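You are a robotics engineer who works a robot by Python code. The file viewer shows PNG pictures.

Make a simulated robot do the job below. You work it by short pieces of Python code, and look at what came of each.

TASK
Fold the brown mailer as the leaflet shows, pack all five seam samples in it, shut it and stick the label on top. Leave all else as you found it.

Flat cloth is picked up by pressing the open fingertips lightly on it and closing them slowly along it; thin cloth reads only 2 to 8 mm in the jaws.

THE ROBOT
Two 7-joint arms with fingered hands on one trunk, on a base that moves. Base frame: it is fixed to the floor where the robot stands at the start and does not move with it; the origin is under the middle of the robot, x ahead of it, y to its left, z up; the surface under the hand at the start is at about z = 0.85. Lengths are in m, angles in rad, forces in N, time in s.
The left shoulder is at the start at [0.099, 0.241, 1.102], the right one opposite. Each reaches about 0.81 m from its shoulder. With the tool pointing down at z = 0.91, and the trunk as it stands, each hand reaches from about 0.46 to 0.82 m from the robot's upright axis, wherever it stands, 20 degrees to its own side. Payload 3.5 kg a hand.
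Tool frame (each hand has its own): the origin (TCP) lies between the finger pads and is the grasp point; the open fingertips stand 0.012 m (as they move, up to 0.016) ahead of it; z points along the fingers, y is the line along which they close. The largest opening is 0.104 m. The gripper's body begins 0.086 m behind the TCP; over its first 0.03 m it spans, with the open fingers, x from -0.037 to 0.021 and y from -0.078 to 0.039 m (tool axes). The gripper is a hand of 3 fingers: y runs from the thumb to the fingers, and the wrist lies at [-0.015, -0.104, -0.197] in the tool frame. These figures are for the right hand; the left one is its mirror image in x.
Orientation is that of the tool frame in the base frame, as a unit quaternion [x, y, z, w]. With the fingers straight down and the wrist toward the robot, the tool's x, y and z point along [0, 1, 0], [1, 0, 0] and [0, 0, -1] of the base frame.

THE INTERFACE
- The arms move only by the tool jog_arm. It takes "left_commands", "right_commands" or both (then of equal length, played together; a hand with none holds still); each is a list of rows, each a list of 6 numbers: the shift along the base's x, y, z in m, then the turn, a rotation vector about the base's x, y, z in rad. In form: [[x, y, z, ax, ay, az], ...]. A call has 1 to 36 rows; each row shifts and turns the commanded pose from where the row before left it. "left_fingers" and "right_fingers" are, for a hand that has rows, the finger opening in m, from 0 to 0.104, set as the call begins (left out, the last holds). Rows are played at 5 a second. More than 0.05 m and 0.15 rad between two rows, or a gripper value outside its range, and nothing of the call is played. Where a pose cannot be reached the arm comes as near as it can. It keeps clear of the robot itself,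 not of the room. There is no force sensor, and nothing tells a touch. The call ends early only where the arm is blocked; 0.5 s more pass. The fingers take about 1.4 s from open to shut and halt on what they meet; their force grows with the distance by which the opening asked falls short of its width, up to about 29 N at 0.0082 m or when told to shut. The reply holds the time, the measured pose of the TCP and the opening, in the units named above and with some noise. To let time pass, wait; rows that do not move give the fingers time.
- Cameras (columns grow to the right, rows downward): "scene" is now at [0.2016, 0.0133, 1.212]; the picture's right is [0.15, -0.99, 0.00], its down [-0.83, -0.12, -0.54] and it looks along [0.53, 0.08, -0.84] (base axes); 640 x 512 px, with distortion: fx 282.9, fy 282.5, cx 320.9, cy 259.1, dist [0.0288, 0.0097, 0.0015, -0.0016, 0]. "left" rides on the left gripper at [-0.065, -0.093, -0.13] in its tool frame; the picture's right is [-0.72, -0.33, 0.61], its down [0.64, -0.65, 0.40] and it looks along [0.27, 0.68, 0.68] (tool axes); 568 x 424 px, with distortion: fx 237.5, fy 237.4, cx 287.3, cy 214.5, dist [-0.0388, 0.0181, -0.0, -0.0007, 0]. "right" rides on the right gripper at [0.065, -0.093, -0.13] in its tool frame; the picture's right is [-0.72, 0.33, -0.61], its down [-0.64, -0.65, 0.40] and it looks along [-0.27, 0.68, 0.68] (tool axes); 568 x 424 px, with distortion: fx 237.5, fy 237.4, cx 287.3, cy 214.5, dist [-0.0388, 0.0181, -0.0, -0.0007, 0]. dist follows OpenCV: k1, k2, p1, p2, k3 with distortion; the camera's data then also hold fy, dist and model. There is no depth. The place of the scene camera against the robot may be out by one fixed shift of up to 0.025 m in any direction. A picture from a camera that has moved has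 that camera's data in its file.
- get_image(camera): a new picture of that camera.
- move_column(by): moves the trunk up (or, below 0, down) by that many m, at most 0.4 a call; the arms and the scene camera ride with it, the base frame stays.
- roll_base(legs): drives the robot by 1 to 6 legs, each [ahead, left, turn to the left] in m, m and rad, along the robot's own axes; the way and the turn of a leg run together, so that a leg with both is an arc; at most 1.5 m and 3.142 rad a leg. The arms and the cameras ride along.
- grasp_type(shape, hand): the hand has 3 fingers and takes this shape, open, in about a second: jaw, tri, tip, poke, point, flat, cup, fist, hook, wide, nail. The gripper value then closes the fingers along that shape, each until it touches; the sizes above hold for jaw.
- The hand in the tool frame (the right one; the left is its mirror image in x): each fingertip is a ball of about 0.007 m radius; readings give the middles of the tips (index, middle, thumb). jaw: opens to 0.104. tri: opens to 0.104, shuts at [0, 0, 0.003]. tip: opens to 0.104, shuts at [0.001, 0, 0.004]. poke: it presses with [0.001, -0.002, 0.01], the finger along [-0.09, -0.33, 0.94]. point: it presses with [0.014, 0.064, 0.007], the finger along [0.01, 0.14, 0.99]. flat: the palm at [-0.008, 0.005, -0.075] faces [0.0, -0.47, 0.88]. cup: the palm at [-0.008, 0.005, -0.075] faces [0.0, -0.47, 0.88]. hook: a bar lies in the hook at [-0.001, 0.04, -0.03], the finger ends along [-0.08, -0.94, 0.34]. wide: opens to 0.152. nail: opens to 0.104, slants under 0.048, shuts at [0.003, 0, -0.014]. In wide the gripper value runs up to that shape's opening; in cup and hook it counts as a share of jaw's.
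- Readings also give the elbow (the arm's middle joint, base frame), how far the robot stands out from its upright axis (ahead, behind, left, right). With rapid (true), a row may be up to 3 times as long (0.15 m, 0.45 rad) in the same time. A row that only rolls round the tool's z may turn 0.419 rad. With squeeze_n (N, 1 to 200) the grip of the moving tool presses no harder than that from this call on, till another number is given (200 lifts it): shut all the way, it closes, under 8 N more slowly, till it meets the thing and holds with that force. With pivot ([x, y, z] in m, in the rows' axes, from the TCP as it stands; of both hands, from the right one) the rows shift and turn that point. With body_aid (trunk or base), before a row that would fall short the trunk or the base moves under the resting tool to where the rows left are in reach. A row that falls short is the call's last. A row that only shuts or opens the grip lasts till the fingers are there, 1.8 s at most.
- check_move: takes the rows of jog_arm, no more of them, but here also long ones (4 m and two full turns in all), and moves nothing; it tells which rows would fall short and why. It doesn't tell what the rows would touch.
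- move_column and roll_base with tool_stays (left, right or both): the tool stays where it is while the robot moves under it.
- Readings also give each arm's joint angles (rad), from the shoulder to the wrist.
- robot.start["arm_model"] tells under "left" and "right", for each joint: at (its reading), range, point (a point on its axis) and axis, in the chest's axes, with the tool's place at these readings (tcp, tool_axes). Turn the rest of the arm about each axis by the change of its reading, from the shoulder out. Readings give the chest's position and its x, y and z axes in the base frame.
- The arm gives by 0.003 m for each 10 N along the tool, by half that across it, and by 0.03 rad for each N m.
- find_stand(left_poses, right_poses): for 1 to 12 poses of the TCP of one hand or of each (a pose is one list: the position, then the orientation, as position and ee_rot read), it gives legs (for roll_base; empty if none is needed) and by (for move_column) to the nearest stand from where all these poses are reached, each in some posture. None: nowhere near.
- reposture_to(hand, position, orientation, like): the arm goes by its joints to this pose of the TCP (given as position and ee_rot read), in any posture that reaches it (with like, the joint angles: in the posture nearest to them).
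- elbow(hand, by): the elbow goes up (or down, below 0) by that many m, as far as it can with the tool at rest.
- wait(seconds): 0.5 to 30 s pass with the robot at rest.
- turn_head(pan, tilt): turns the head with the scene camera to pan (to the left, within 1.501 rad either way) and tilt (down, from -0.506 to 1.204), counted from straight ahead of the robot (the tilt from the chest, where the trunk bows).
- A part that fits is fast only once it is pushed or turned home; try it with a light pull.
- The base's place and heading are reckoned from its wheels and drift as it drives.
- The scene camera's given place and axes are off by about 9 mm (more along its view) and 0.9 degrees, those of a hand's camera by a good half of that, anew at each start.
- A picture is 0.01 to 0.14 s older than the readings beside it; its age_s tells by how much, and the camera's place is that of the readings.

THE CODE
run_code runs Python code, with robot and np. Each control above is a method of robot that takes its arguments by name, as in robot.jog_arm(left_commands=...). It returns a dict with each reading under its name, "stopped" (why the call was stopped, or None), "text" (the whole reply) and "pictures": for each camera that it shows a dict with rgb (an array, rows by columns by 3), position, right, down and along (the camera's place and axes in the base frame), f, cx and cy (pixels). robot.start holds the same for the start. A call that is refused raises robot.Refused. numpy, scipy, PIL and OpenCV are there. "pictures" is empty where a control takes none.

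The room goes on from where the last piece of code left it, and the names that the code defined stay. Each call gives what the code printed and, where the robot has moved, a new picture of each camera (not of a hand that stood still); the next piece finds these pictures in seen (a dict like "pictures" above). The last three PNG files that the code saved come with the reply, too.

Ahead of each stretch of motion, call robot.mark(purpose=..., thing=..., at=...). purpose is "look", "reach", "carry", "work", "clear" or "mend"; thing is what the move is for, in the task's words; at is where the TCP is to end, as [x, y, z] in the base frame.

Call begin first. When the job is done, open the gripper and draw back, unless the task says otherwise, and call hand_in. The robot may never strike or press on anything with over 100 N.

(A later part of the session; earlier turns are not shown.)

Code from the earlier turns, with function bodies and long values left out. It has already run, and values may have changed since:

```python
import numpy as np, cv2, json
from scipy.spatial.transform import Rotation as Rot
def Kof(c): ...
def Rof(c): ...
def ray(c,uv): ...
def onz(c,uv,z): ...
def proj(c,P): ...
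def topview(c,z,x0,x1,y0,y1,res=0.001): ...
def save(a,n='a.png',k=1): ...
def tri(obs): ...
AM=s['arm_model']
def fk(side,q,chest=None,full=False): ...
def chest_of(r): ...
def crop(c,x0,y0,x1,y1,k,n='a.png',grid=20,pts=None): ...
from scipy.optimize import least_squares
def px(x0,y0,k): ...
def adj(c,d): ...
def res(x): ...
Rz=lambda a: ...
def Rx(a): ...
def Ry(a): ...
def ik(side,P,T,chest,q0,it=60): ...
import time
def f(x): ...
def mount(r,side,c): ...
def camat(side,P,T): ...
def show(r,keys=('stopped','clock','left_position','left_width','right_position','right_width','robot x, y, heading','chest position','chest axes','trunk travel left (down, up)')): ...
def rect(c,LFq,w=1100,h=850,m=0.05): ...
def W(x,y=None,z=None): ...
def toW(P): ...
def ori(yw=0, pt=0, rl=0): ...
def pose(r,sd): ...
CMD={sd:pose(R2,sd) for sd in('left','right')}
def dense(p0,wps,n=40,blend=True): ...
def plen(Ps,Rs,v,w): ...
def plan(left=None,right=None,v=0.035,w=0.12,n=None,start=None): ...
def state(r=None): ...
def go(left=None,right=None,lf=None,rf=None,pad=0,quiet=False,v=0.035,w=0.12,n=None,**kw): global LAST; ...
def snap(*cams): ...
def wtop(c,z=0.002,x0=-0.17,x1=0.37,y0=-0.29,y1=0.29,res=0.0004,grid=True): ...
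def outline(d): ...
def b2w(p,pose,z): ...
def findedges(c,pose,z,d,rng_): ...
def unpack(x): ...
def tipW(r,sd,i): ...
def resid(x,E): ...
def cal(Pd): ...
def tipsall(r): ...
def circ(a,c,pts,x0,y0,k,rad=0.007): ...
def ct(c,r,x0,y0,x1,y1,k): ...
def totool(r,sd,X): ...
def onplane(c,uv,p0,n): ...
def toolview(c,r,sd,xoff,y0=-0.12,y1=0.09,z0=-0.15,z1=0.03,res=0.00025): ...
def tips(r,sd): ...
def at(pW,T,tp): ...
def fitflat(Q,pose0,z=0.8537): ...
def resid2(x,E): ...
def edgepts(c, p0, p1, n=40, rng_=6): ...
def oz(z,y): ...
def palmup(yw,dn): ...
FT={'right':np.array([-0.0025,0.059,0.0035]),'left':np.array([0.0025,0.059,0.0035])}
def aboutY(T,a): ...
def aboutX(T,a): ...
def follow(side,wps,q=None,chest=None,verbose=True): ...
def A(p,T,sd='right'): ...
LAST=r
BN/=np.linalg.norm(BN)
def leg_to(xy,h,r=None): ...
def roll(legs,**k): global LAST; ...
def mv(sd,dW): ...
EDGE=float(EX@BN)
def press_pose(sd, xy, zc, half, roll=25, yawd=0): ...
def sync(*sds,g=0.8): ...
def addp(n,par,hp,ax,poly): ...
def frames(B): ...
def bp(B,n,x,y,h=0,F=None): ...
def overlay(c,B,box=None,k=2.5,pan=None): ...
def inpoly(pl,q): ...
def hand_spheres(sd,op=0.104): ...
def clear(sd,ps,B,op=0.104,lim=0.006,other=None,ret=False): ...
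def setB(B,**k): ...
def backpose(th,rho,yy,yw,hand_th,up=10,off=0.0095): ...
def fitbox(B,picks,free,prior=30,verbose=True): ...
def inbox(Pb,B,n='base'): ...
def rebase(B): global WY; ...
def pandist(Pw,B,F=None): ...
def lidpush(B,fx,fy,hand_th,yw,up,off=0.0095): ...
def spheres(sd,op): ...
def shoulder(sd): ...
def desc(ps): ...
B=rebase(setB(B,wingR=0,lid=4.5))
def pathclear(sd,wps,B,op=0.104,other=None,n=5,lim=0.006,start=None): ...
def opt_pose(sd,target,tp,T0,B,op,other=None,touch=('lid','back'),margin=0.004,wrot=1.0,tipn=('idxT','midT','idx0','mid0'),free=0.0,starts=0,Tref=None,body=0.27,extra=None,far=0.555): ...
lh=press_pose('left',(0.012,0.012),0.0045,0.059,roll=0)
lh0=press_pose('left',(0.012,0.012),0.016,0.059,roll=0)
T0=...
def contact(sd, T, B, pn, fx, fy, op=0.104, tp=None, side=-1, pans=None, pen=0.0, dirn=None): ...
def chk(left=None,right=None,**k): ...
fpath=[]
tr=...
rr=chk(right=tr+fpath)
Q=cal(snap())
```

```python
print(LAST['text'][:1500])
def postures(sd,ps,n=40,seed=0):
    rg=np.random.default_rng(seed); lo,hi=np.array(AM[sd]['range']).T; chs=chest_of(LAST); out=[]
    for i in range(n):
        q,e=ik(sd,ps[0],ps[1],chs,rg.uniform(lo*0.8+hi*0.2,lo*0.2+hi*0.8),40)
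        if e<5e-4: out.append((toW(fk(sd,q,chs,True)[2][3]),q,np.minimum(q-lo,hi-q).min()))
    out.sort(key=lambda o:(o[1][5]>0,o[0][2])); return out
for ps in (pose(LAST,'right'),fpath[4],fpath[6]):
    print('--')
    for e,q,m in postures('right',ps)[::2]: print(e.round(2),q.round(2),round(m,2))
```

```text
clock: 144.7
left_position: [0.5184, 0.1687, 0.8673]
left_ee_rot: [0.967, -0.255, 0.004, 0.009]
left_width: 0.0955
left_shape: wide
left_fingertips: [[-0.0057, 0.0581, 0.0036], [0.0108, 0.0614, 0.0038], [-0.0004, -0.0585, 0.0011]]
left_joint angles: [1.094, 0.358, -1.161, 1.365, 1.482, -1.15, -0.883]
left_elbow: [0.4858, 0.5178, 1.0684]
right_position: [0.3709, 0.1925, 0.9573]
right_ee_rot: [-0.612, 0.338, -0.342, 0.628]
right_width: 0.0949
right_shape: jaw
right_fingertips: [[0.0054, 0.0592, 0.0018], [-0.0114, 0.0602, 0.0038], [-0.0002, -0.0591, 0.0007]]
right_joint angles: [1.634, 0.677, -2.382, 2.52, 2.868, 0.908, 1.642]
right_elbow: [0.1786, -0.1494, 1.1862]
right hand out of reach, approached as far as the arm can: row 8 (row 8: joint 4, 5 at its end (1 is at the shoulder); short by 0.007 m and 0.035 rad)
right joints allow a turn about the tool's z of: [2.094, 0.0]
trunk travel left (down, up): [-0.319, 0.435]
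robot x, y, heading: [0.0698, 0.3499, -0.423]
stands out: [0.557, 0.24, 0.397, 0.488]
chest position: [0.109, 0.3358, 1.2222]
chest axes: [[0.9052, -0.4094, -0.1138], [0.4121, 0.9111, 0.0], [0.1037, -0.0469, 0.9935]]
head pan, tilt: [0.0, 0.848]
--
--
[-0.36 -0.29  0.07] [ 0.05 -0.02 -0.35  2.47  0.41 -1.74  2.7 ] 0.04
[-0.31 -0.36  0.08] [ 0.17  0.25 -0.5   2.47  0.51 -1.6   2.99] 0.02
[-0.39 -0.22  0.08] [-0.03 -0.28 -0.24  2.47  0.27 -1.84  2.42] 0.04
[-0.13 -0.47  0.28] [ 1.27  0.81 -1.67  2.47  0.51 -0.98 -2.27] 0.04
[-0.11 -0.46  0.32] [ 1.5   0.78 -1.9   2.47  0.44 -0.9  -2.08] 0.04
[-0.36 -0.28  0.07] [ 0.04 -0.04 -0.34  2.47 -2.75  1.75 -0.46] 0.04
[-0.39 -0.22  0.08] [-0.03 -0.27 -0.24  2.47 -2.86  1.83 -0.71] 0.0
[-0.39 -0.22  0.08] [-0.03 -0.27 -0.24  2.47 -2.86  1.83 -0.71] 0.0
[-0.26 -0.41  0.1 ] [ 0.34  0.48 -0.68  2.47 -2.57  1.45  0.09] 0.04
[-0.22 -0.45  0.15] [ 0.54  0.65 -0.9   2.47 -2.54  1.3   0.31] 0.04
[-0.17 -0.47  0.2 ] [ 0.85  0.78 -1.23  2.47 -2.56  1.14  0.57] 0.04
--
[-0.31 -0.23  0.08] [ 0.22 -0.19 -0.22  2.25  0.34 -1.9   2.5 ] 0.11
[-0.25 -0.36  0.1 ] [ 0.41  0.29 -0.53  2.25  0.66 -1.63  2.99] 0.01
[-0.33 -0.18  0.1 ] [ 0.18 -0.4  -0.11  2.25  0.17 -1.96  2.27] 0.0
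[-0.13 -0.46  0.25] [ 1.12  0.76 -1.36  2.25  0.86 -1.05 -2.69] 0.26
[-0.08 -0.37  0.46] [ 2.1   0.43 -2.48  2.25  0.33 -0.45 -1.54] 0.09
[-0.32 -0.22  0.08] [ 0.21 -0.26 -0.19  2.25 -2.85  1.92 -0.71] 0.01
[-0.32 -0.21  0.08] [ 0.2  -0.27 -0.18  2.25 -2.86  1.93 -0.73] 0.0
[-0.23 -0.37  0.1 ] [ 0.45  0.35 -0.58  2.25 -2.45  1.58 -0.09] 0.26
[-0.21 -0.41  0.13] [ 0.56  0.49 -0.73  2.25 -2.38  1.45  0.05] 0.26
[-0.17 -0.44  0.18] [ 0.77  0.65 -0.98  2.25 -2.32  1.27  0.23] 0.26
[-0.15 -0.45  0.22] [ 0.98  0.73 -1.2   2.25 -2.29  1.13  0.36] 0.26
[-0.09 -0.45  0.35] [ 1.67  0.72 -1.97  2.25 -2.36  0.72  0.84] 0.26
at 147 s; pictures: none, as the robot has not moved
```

```python
def optq(sd,q0,B,pn,fx,fy,op=0.104,other=None,touch=None,tipn=('idxT','midT','idx0','mid0'),margin=0.002,jm=0.3,body=0.25,tp=None,off=-10,tol=(0.003,0.008),Tref=None,wT=1.0,wq=0.5,sing=0.35,target=None,extra=None,qinit=None):
    nm,Cn,rs=spheres(sd,op); F=frames(B); istip=np.array([n in tipn for n in nm]); chs=chest_of(LAST); lo,hi=np.array(AM[sd]['range']).T; tp=FT[sd] if tp is None else tp
    touch=touch or (pn,); rxy=np.array(LAST['robot x, y, heading'][:2]); cm=Cn[nm.index('cam')]; sg=1 if sd=='left' else -1
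    if other is not None:
        n2,C2,r2=spheres('left' if sd=='right' else 'right',other[1]); P2_=toW(other[0][0]+C2@other[0][1].T)
    if Tref is None: Tref=fk(sd,q0,chs)[1]
    def f(q):
        P,T,pts,_=fk(sd,q,chs,True); Pw=toW(P+Cn@T.T); dd=pandist(Pw,B,F); tip=toW(P+T@tp)
        if target is None:
            Lc=(tip-F[pn][1])@F[pn][0]; e=np.array([(Lc[0]-fx/1000)/tol[0],(Lc[1]-fy/1000)/tol[1],(Lc[2]-off/1000)/0.003])
        else: e=(tip-target)/tol[0]
        r=[e,wq*(q-q0),wT*Rot.from_matrix(T@Tref.T).as_rotvec(),np.clip(jm*np.array([1,1,1,.5,1,.6,1])-np.minimum(q-lo,hi-q),0,None)/0.08,[max(0,sing-abs(q[5]))/0.1,max(0,0.6-q[3])/0.1]]
        for n,d_ in dd.items():
            m=np.where(istip&(n in touch),-0.0005,margin); r.append([np.sqrt((np.clip(m-(d_-rs),0,None)**2).sum()+1e-14)/0.002])
        if other is not None: r.append([np.sqrt((np.clip(0.012-((np.linalg.norm(Pw[:,None]-P2_,axis=2)-r2).min(1)-rs),0,None)**2).sum()+1e-14)/0.003])
        el=(pts[3]-chs[0])@chs[1]
        r.append([max(0,body-np.linalg.norm(pts[5][:2]-rxy))/0.005,max(0,body-0.06-np.linalg.norm((P+T@cm)[:2]-rxy))/0.005,max(0,0.25-sg*el[1])/0.02*(el[0]<0.25),max(0,toW(pts[3])[2]-0.3)/0.05,max(0,0.11-toW(pts[3])[2])/0.02*(pts[3]@BN>EDGE-0.08)])
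        if extra: r.append(extra(P,T))
        return np.concatenate(r)
    so=least_squares(f,np.clip(q0 if qinit is None else qinit,lo+1e-3,hi-1e-3),bounds=(lo,hi),max_nfev=50)
    P,T=fk(sd,so.x,chs); return so.x,(P,orth(T)),so.cost
def orth(T): u,_,vt=np.linalg.svd(T); return u@vt
q=np.array(LAST['right_joint angles']); fp2=[]; t0=time.time()
for th,jm in((56,0.1),(72,0.2),(90,0.3),(108,0.3),(124,0.3),(138,0.3)):
    Bk=setB(B,front=th,x=2); q,ps,c=optq('right',q,Bk,'front',-139,-44,other=(lh,0.104),jm=jm); ps=contact('right',ps[1],Bk,'front',-139,-44); fp2.append(ps)
    print(th,round(c,2),q.round(2),desc(ps),toW(fk('right',q,chest_of(LAST),True)[2][3]).round(2),clear('right',ps,Bk,lim=0.003,other=(lh,0.104)))
print(time.time()-t0); sync('right',g=1.0); chk(right=fp2,v=0.012,w=0.08)
```

```text
56 0.25 [ 1.44  0.88 -2.21  2.47  2.76  0.69  2.08] ('P', [-99.0, -69.0, 98.0], 'z', [0.66, 0.75, 0.04], 'y', [-0.34, 0.35, -0.87]) [-0.13 -0.49  0.3 ] [('front', 'idxT', 0.0)]
72 0.08 [ 1.4   0.96 -2.14  2.42  2.66  0.56  2.42] ('P', [-78.0, -79.0, 99.0], 'z', [0.75, 0.66, 0.0], 'y', [-0.46, 0.53, -0.72]) [-0.15 -0.51  0.3 ] [('front', 'idxT', 0.0)]
90 0.08 [ 1.24  1.01 -1.97  2.37  2.56  0.5   2.7 ] ('P', [-59.0, -88.0, 95.0], 'z', [0.84, 0.55, -0.05], 'y', [-0.48, 0.69, -0.54]) [-0.17 -0.52  0.28] [('front', 'idxT', 0.0)]
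108 0.18 [ 0.8   0.97 -1.59  2.37  2.57  0.66  2.71] ('P', [-50.0, -97.0, 87.0], 'z', [0.94, 0.32, -0.08], 'y', [-0.33, 0.86, -0.39]) [-0.21 -0.52  0.22] [('front', 'idxT', 0.0)]
124 0.24 [ 0.42  0.77 -1.27  2.37  2.56  0.95  2.7 ] ('P', [-49.0, -102.0, 73.0], 'z', [0.98, 0.01, -0.22], 'y', [-0.06, 0.97, -0.22]) [-0.26 -0.48  0.15] [('front', 'idxT', 0.0)]
138 0.32 [ 0.11  0.58 -0.94  2.31  2.57  0.87  2.71] ('P', [-46.0, -102.0, 55.0], 'z', [0.93, -0.1, -0.37], 'y', [0.1, 0.99, -0.03]) [-0.33 -0.45  0.1 ] [('front', 'idxT', 0.0)]
5.402698755264282
every row is in reach
at 149 s; pictures: scene
```

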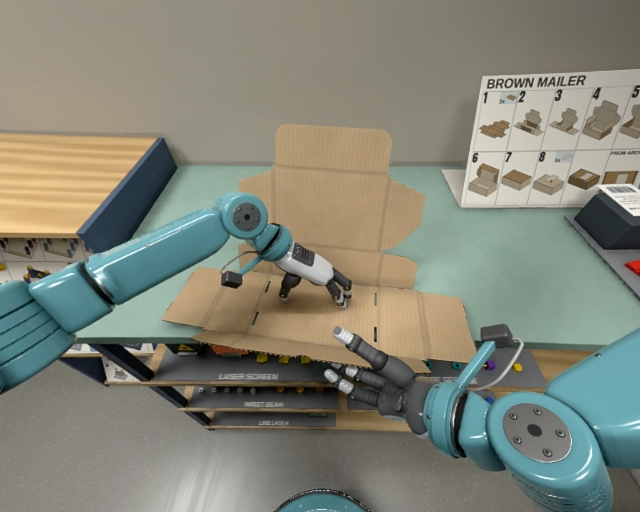

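```python
import inspect
c=cal(snap())
print(B)
for k in ['left','right']:
    print(k,np.round(toW(CMD[k][0]),4) if isinstance(CMD[k],(tuple,list)) else CMD[k])
for p in fp2: print(np.round(toW(p[0]),4), np.round(p[1],2).tolist())
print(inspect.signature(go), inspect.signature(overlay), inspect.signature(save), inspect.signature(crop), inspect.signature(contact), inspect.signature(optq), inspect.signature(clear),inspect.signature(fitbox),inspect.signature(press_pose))
save(c['scene']['rgb'],'s.png',2)
save(c['right']['rgb'],'r.png',2)
save(c['left']['rgb'],'l.png',2)
```

```text
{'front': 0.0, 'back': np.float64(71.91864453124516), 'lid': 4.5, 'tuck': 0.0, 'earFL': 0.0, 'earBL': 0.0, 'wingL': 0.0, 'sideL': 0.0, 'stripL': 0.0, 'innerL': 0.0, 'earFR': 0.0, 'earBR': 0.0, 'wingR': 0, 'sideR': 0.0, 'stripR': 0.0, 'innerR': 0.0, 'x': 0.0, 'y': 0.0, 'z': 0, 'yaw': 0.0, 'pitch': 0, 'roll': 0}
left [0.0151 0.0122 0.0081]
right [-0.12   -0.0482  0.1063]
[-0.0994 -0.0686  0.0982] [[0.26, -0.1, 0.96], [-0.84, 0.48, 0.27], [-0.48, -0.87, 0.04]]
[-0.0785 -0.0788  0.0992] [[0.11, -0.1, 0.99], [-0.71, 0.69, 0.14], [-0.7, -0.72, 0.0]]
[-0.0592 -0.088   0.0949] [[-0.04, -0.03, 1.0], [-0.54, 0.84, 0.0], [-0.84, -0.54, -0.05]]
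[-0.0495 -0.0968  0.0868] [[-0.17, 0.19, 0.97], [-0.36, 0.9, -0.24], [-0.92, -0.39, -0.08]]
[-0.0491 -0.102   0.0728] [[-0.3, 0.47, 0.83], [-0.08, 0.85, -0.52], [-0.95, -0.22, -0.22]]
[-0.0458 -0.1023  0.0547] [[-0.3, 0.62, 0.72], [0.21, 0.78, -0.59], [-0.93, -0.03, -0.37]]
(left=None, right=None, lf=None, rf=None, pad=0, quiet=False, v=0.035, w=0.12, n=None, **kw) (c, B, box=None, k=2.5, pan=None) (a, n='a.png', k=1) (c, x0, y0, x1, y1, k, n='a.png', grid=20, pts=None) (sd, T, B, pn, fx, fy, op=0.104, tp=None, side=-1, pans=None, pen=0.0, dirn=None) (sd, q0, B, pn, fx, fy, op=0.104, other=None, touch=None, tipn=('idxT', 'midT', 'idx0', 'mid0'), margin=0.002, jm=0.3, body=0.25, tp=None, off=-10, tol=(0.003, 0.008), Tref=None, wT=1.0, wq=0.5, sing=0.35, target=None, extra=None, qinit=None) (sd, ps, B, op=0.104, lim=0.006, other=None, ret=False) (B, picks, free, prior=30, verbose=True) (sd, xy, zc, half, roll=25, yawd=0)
at 152 s; pictures: s.png, r.png, l.png
```

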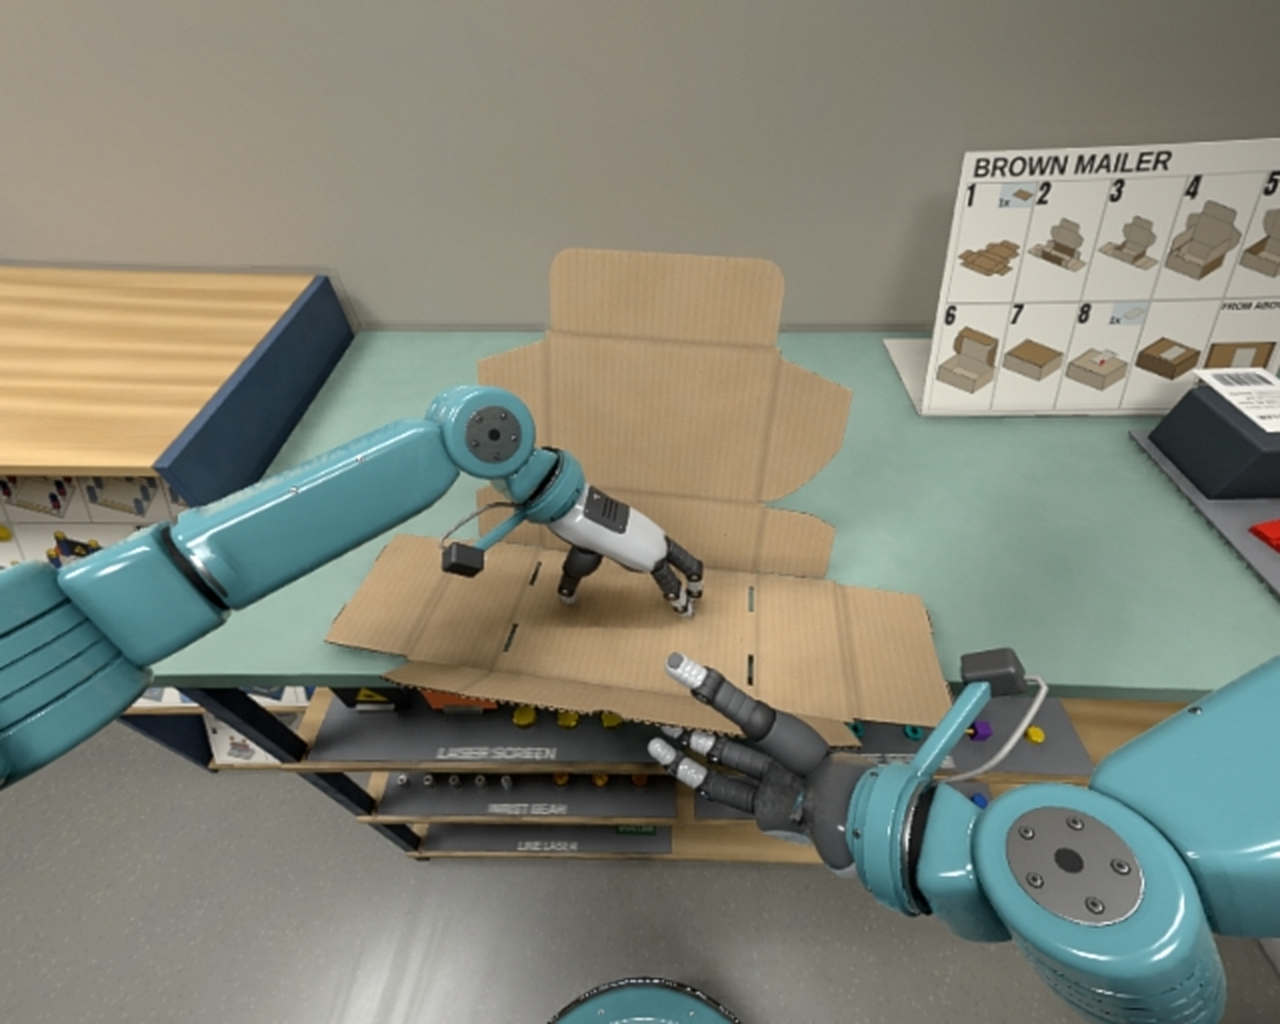

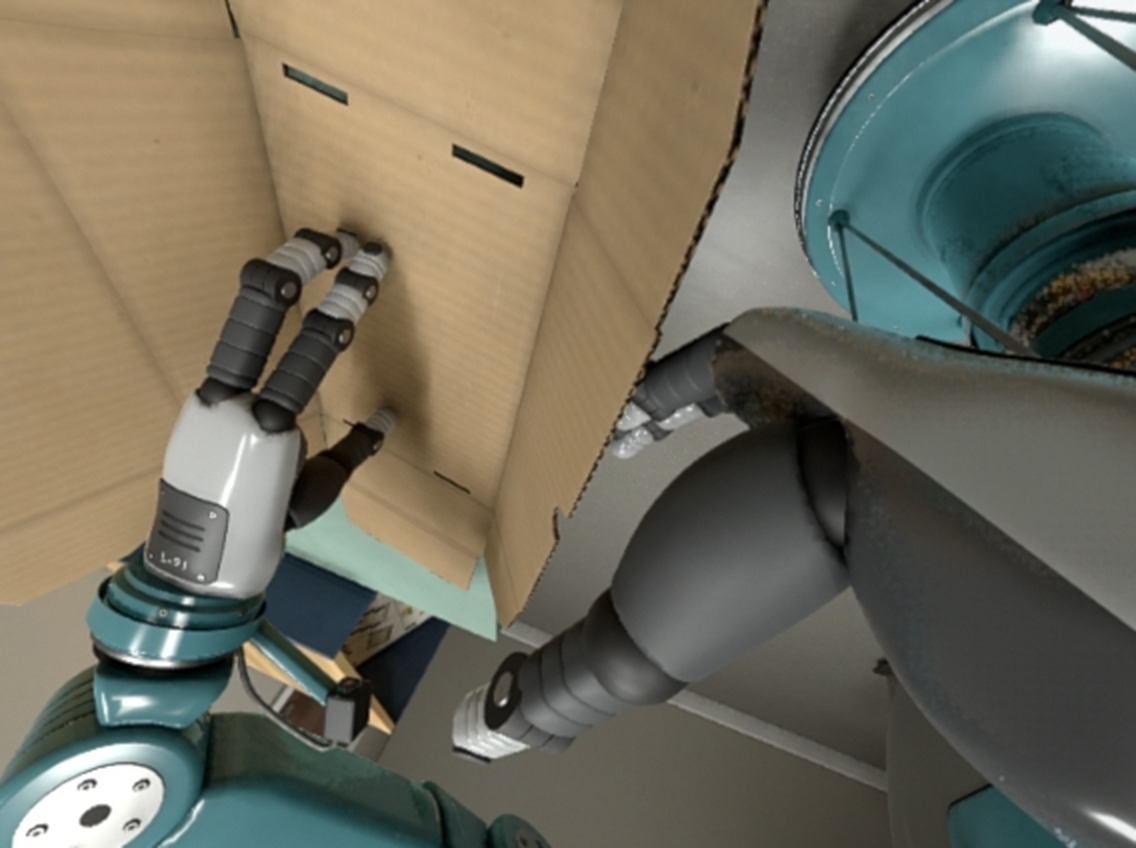

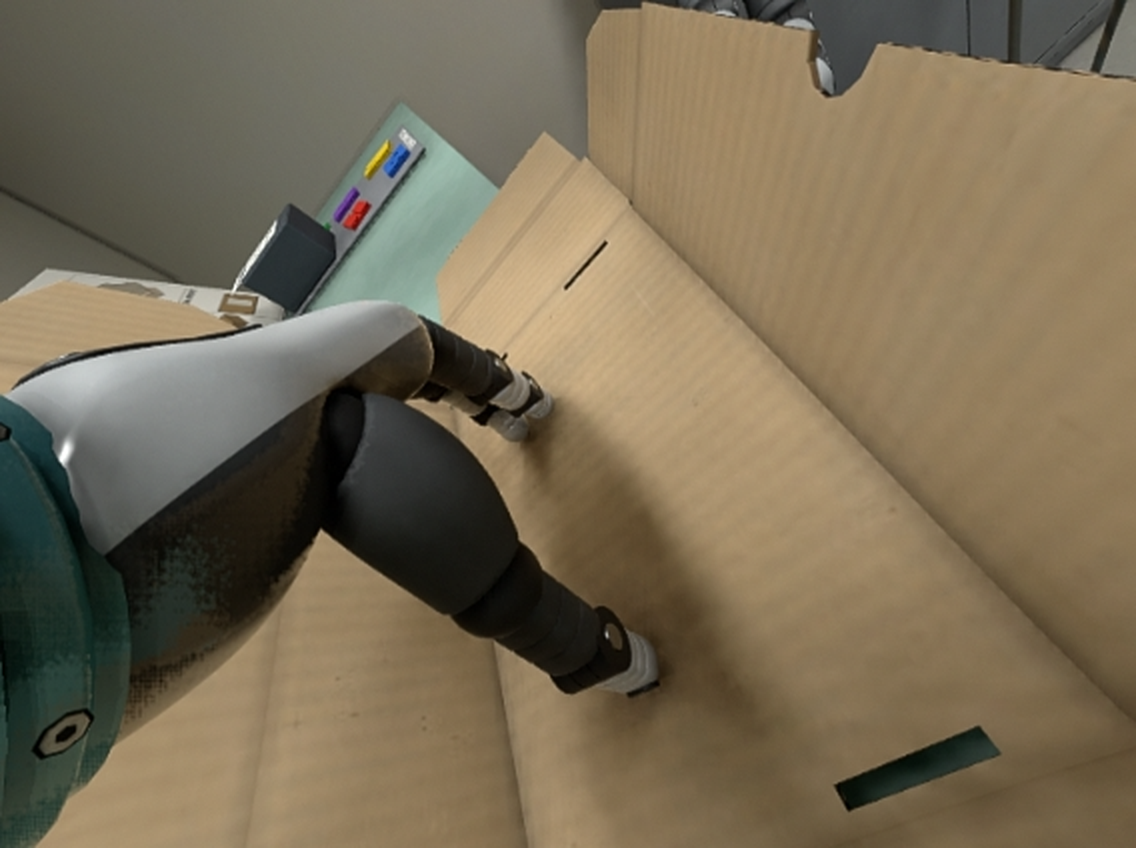

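```python
for a,p in zip([56,75,95,110,125,138],fp2):
    B2=dict(B); B2['front']=a
    print(a,clear('right',p,B2,0.104,0.006,other=(lh,0.104)))
print(LAST.keys())
```

```text
56 [('front', 'idxT', -1.6)]
75 [('front', 'idxT', 1.0)]
95 [('front', 'idxT', 2.9)]
110 [('front', 'idxT', 0.1)]
125 [('front', 'idxT', -0.6)]
138 [('front', 'idxT', -1.3)]
dict_keys(['stopped', 'text', 'clock', 'left_position', 'left_ee_rot', 'left_width', 'left_shape', 'left_fingertips', 'left_joint angles', 'left_elbow', 'right_position', 'right_ee_rot', 'right_width', 'right_shape', 'right_fingertips', 'right_joint angles', 'right_elbow', 'right hand out of reach, approached as far as the arm can', "right joints allow a turn about the tool's z of", 'trunk travel left (down, up)', 'robot x, y, heading', 'stands out', 'chest position', 'chest axes', 'head pan, tilt', 'pictures'])
at 152 s; pictures: none, as the robot has not moved
```

```python
robot.mark(purpose='work',thing='front wall of the mailer',at=fp2[2][0].tolist())
r=go(right=fp2[:3],v=0.012,w=0.08)
print([k for k in r if 'reach' in k]); print(r['right_joint angles'])
print(toW(pose(r,'right')[0])-toW(CMD['right'][0]), toW(pose(r,'left')[0])-toW(CMD['left'][0]))
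c=cal(snap()); B['front']=92
save(overlay(c['scene'],B,(120,100,520,420),3),'s.png')
save(overlay(c['left'],B,None,2),'l.png')
```

```text
left wide w 0.0933 TCP [18.3 12.5 13.2] err [3.3 0.3 5.1] rot [-0.9 -0.7  0.3] q [ 1.08  0.35 -1.16  1.35  1.48 -1.14 -0.9 ]
   tipsW [[16.0, -45.9, 10.6], [32.2, -46.0, 11.0], [14.5, 67.1, 11.0]] tool [[-5.7, 58.1, 3.6], [10.5, 59.1, 3.4], [-0.8, -54.8, 1.2]]
right jaw w 0.0951 TCP [-59.6 -85.5  95.7] err [-0.5  2.5  0.8] rot [-0.1 -0.4  0.4] q [ 1.13  1.02 -1.86  2.36  2.63  0.48  2.58]
   tipsW [[-78.0, -52.0, 62.5], [-88.5, -36.5, 72.5], [-30.6, -125.7, 127.9]] tool [[7.1, 49.9, 4.5], [-11.4, 60.2, 3.8], [-0.2, -59.1, 0.7]]
[]
[1.127, 1.023, -1.855, 2.363, 2.63, 0.475, 2.585]
[-0.0005  0.0025  0.0008] [0.0033 0.0003 0.0051]
at 159 s; pictures: scene, right, left, s.png, l.png
```

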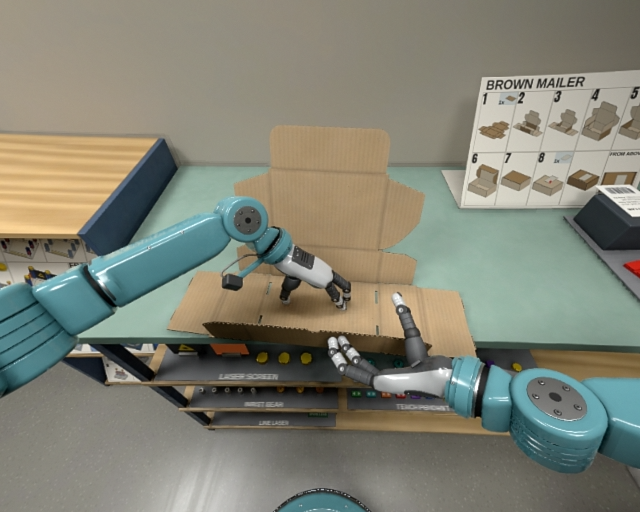

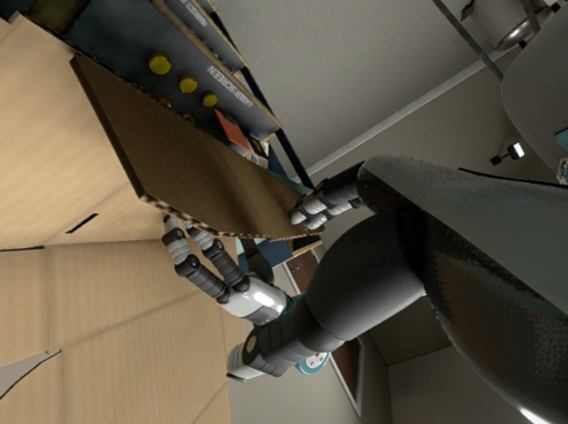

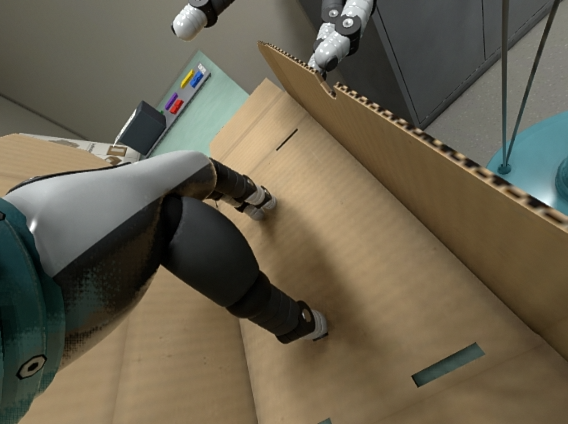

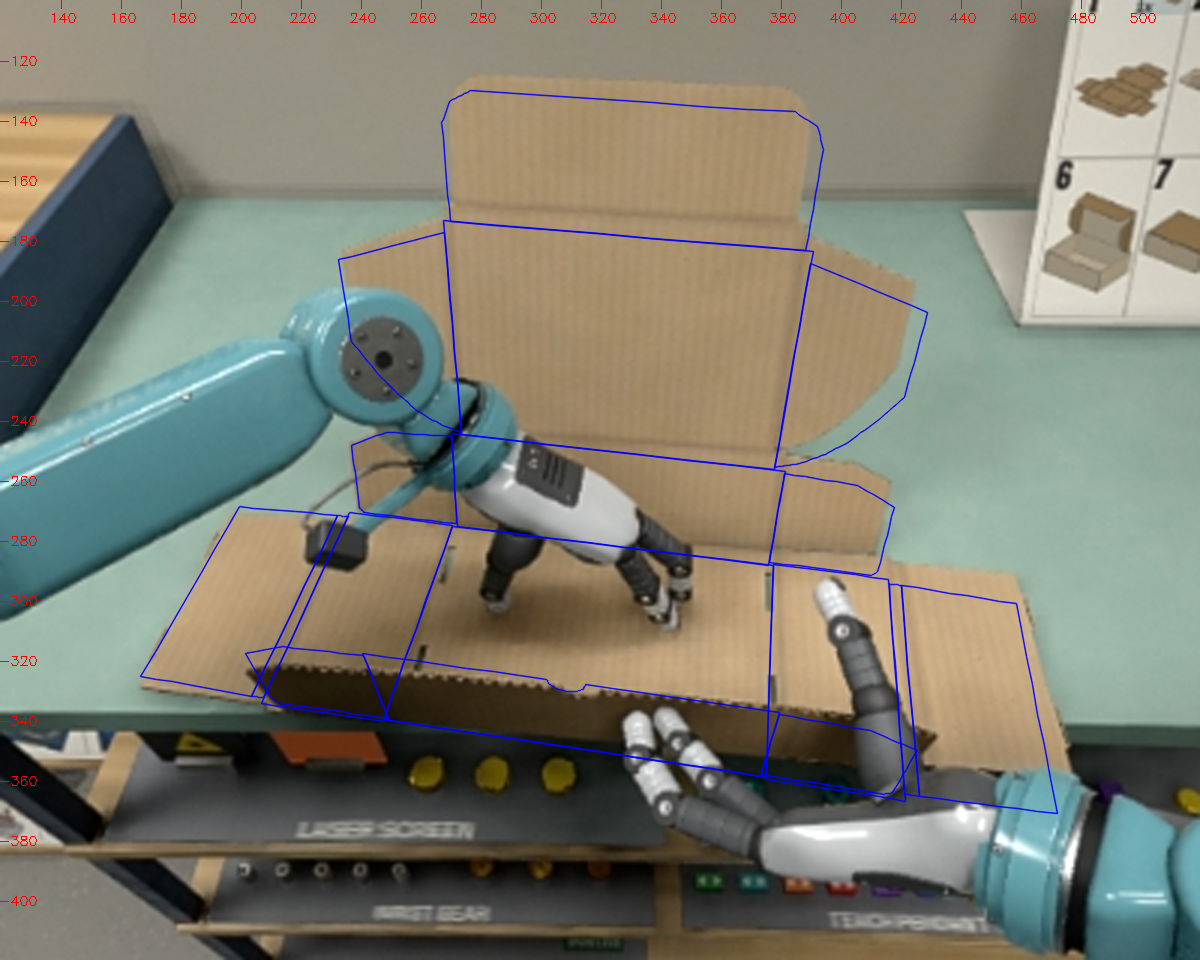

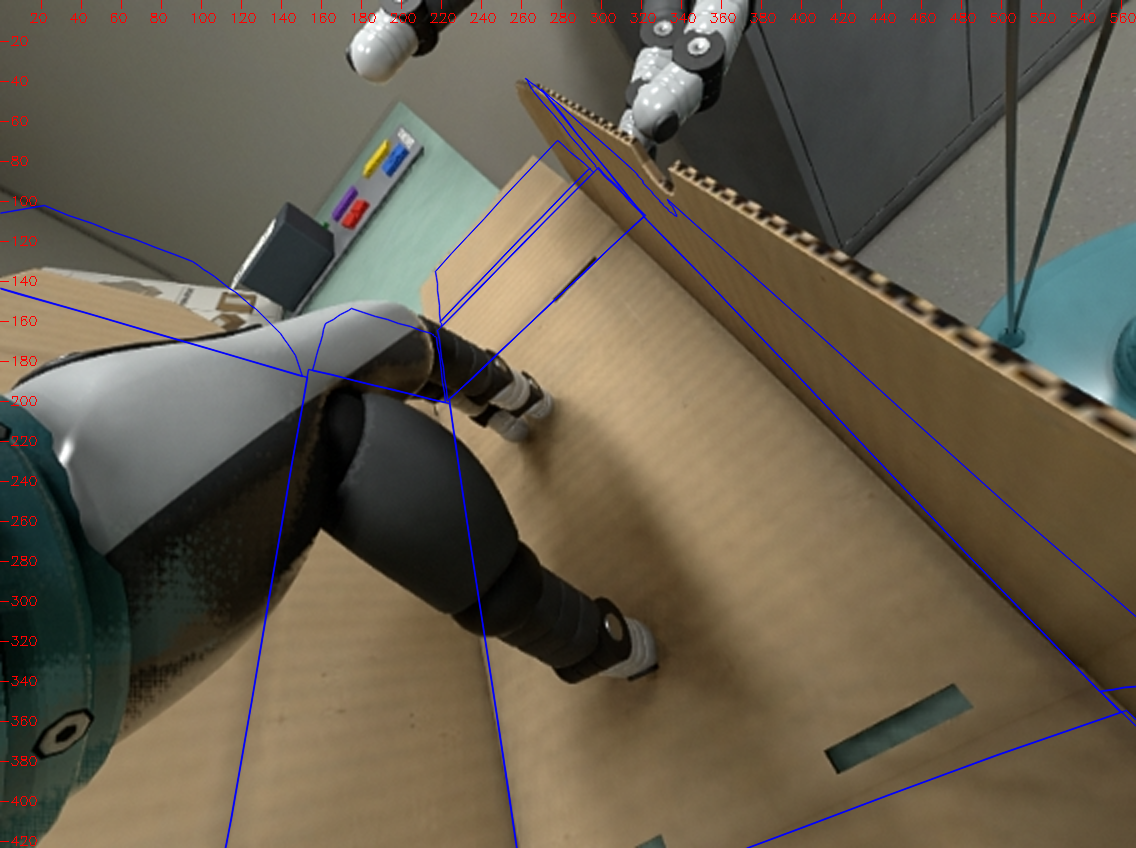

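```python
s=px(120,100,3); l=px(0,0,2); cs,cl=c['scene'],c['left']
picks=[(cs,'wingL',271,174.7,s(342,250)),(cs,'wingR',271,-174.7,s(915,282)),(cs,'innerL',-70,278,s(140,688)),(cs,'innerR',70,-278,s(1017,574)),(cs,'innerR',-70,-278,s(1071,745)),(cs,'earFL',-135,186.5,s(247,668)),(cs,'earFR',-135,-186.5,s(936,735)),(cl,'front',-143,0,l(668,192)),(cl,'base',-40,110,l(898,728)),(cl,'base',-40,-110,l(576,280)),(cl,'innerR',-70,-278,l(533,156))]
B=fitbox(B,picks,['x','y','yaw','front','back','pitch'])
```

```text
{'x': 7.8, 'y': -3.1, 'yaw': 3.6, 'front': 81.1, 'back': 67.6, 'pitch': -2.0} res [[0.3, 2.1], [-2.8, 1.0], [1.1, 0.5], [-3.4, 0.4], [-2.6, 8.4], [0.6, 1.9], [-1.3, -1.0], [-3.9, -2.4], [-10.3, -4.7], [-3.0, 2.1], [-2.0, 2.4]]
at 159 s; pictures: none, as the robot has not moved
```

```python
def tip_local(sd,ps,B,pn):
    F=frames(B); return ((toW(ps[0]+ps[1]@FT[sd])-F[pn][1])@F[pn][0]*1000).round(1)
print(tip_local('right',CMD['right'],B,'front'), FT)
fp3=[]
for a,T in zip([97,112,125,136],[fp2[2][1],fp2[3][1],fp2[4][1],fp2[5][1]]):
    B2=dict(B); B2['front']=a; B2['pitch']=0
    p=contact('right',T,B2,'front',-138,-38,pen=0.008); fp3.append(p)
    print(a,toW(p[0]).round(4),clear('right',p,B2,0.104,0.006,other=(lh,0.104)),clear('left',pose(LAST,'left'),B2,0.104,0.01))
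chk(right=fp3,v=0.012,w=0.08);
```

```text
[-138.2  -35.   -12.1] {'right': array([-0.0025,  0.059 ,  0.0035]), 'left': array([0.0025, 0.059 , 0.0035])}
97 [-0.0359 -0.0895  0.0939] [('front', 'idxT', -7.0)] [('base', 'thT', 0.4), ('bench', 'thT', 2.6)]
112 [-0.0301 -0.0974  0.0822] [('front', 'idxT', -7.0)] [('base', 'thT', 0.4), ('bench', 'thT', 2.6)]
125 [-0.0338 -0.1017  0.067 ] [('front', 'idxT', -7.0)] [('base', 'thT', 0.4), ('bench', 'thT', 2.6)]
136 [-0.0344 -0.1015  0.0493] [('front', 'idxT', -7.0)] [('base', 'thT', 0.4), ('bench', 'thT', 2.6)]
every row is in reach
at 161 s; pictures: scene, left
```

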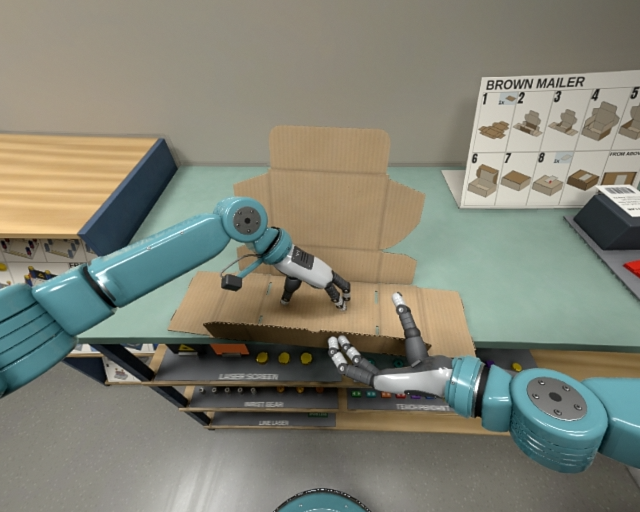

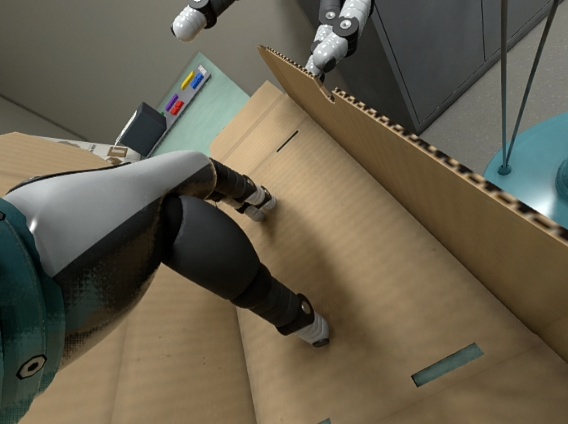

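```python
fp3=[]
for a,T in zip([100,113,126,137],[fp2[2][1],fp2[3][1],fp2[4][1],fp2[5][1]]):
    B2=dict(B); B2['front']=a; B2['pitch']=0
    fp3.append(contact('right',T,B2,'front',-136,-32,pen=0.001))
robot.mark(purpose='work',thing='front wall of the mailer',at=fp3[2][0].tolist())
r=go(right=fp3[:3],v=0.012,w=0.08)
print([k for k in r if 'reach' in k])
c=cal(snap()); B['front']=124; B['pitch']=0
save(overlay(c['scene'],B,(120,100,520,420),3),'s.png')
save(overlay(c['left'],B,None,2),'l.png')
```

```text
left wide w 0.1007 TCP [16.3 13.7 12.9] err [1.2 1.5 4.8] rot [-0.9 -0.6  0.3] q [ 1.08  0.35 -1.16  1.35  1.48 -1.14 -0.9 ]
   tipsW [[13.9, -44.7, 10.3], [30.2, -44.8, 10.7], [12.6, 73.5, 11.0]] tool [[-5.7, 58.1, 3.6], [10.5, 59.1, 3.4], [-0.3, -60.0, 0.8]]
right jaw w 0.0941 TCP [-41.  -94.9  71.9] err [-0.8  1.2  2.9] rot [ 0.  -0.3  0.4] q [ 0.56  0.77 -1.41  2.33  2.55  0.98  2.81]
   tipsW [[-40.8, -48.0, 54.1], [-39.1, -33.6, 68.5], [-36.3, -152.3, 85.2]] tool [[5.9, 49.6, 4.9], [-11.4, 60.2, 3.8], [-0.2, -59.1, 0.7]]
[]
at 167 s; pictures: scene, right, s.png, l.png
```

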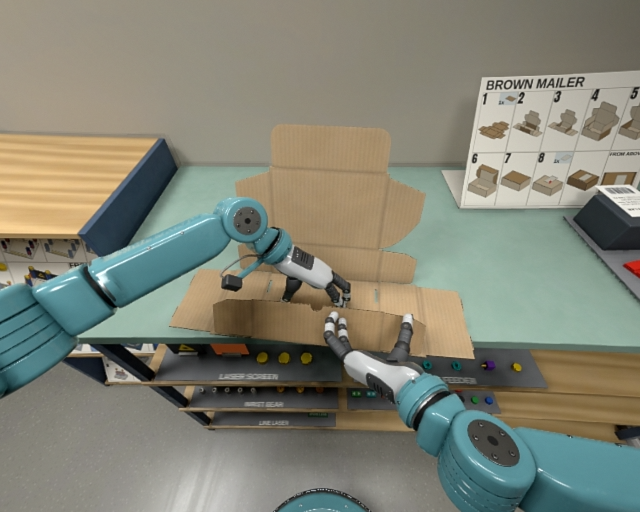

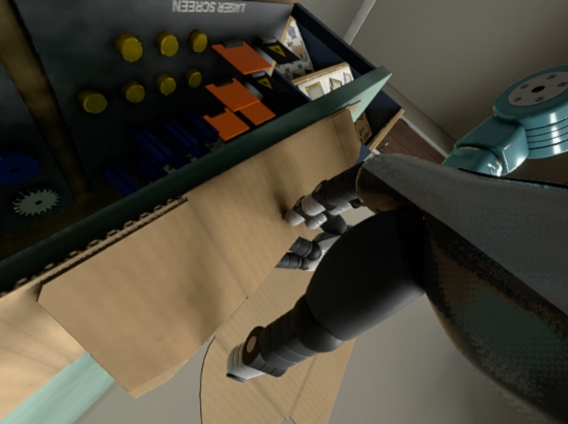

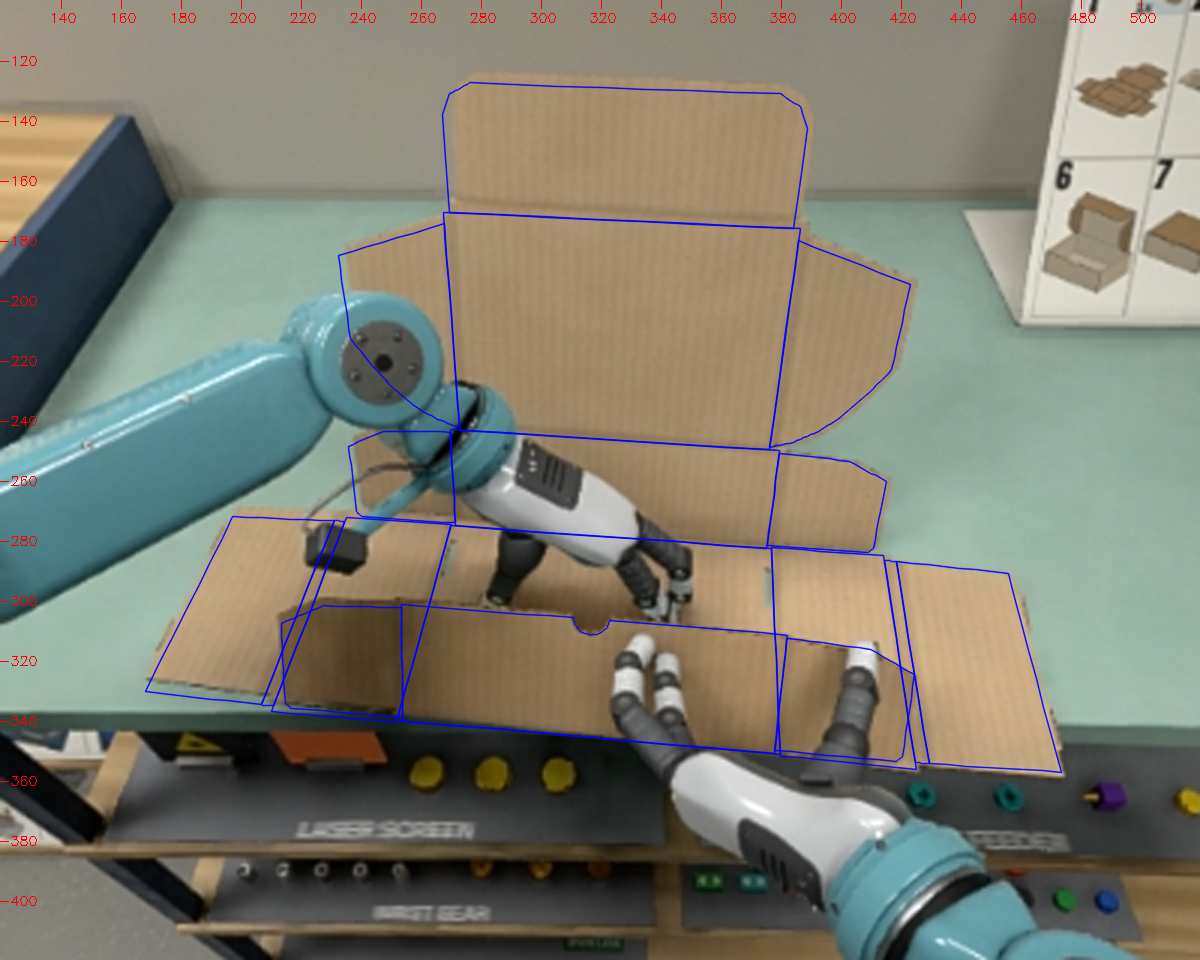

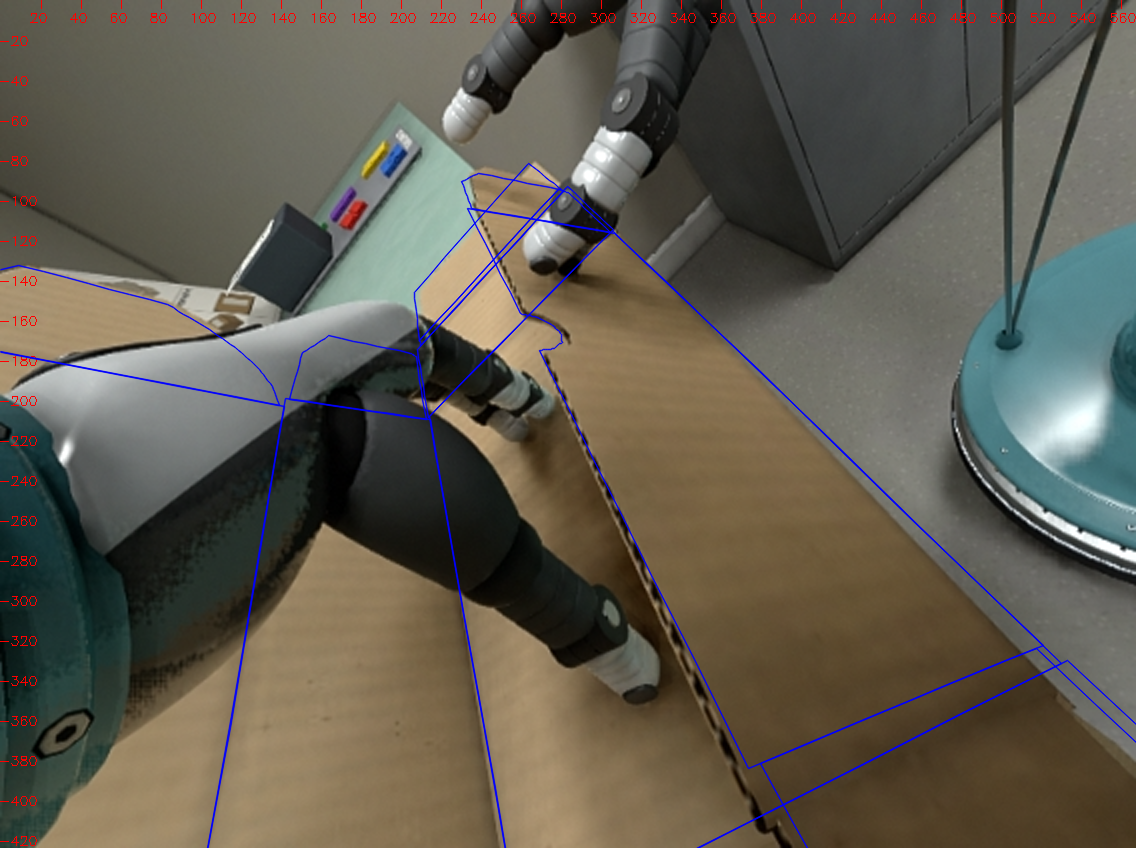

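```python
B['x']+=1.5
B2=dict(B); B2['front']=139
p=contact('right',fp2[5][1],B2,'front',-138,-32,pen=0.001)
print(clear('right',p,B2,0.104,0.006,other=(lh,0.104)))
robot.mark(purpose='work',thing='front wall of the mailer',at=p[0].tolist())
r=go(right=[p],v=0.008,w=0.08)
print([k for k in r if 'reach' in k])
c=cal(snap()); B['front']=137
save(overlay(c['scene'],B,(120,100,520,420),3),'s.png')
save(overlay(c['left'],B,None,2),'l.png')
save(overlay(c['right'],B,None,2),'r.png')
```

```text
[('front', 'idxT', -1.0)]
left wide w 0.1002 TCP [16.3 13.4 13.2] err [1.2 1.3 5.1] rot [-1.  -0.8  0.3] q [ 1.08  0.36 -1.16  1.35  1.49 -1.14 -0.9 ]
   tipsW [[14.0, -44.9, 10.6], [30.2, -45.0, 11.1], [12.6, 73.3, 11.2]] tool [[-5.7, 58.1, 3.6], [10.5, 59.1, 3.4], [-0.3, -60.0, 0.8]]
right jaw w 0.094 TCP [-37.5 -95.4  53.6] err [-1.8  0.3  0.9] rot [-0.2 -0.2  0.3] q [ 0.23  0.61 -1.06  2.28  2.56  0.92  2.81]
   tipsW [[-30.7, -48.0, 44.8], [-24.2, -35.9, 60.8], [-42.3, -154.2, 55.5]] tool [[5.8, 48.1, 4.8], [-11.4, 60.2, 3.8], [-0.2, -59.1, 0.7]]
[]
at 172 s; pictures: scene, right, s.png, l.png, r.png
```

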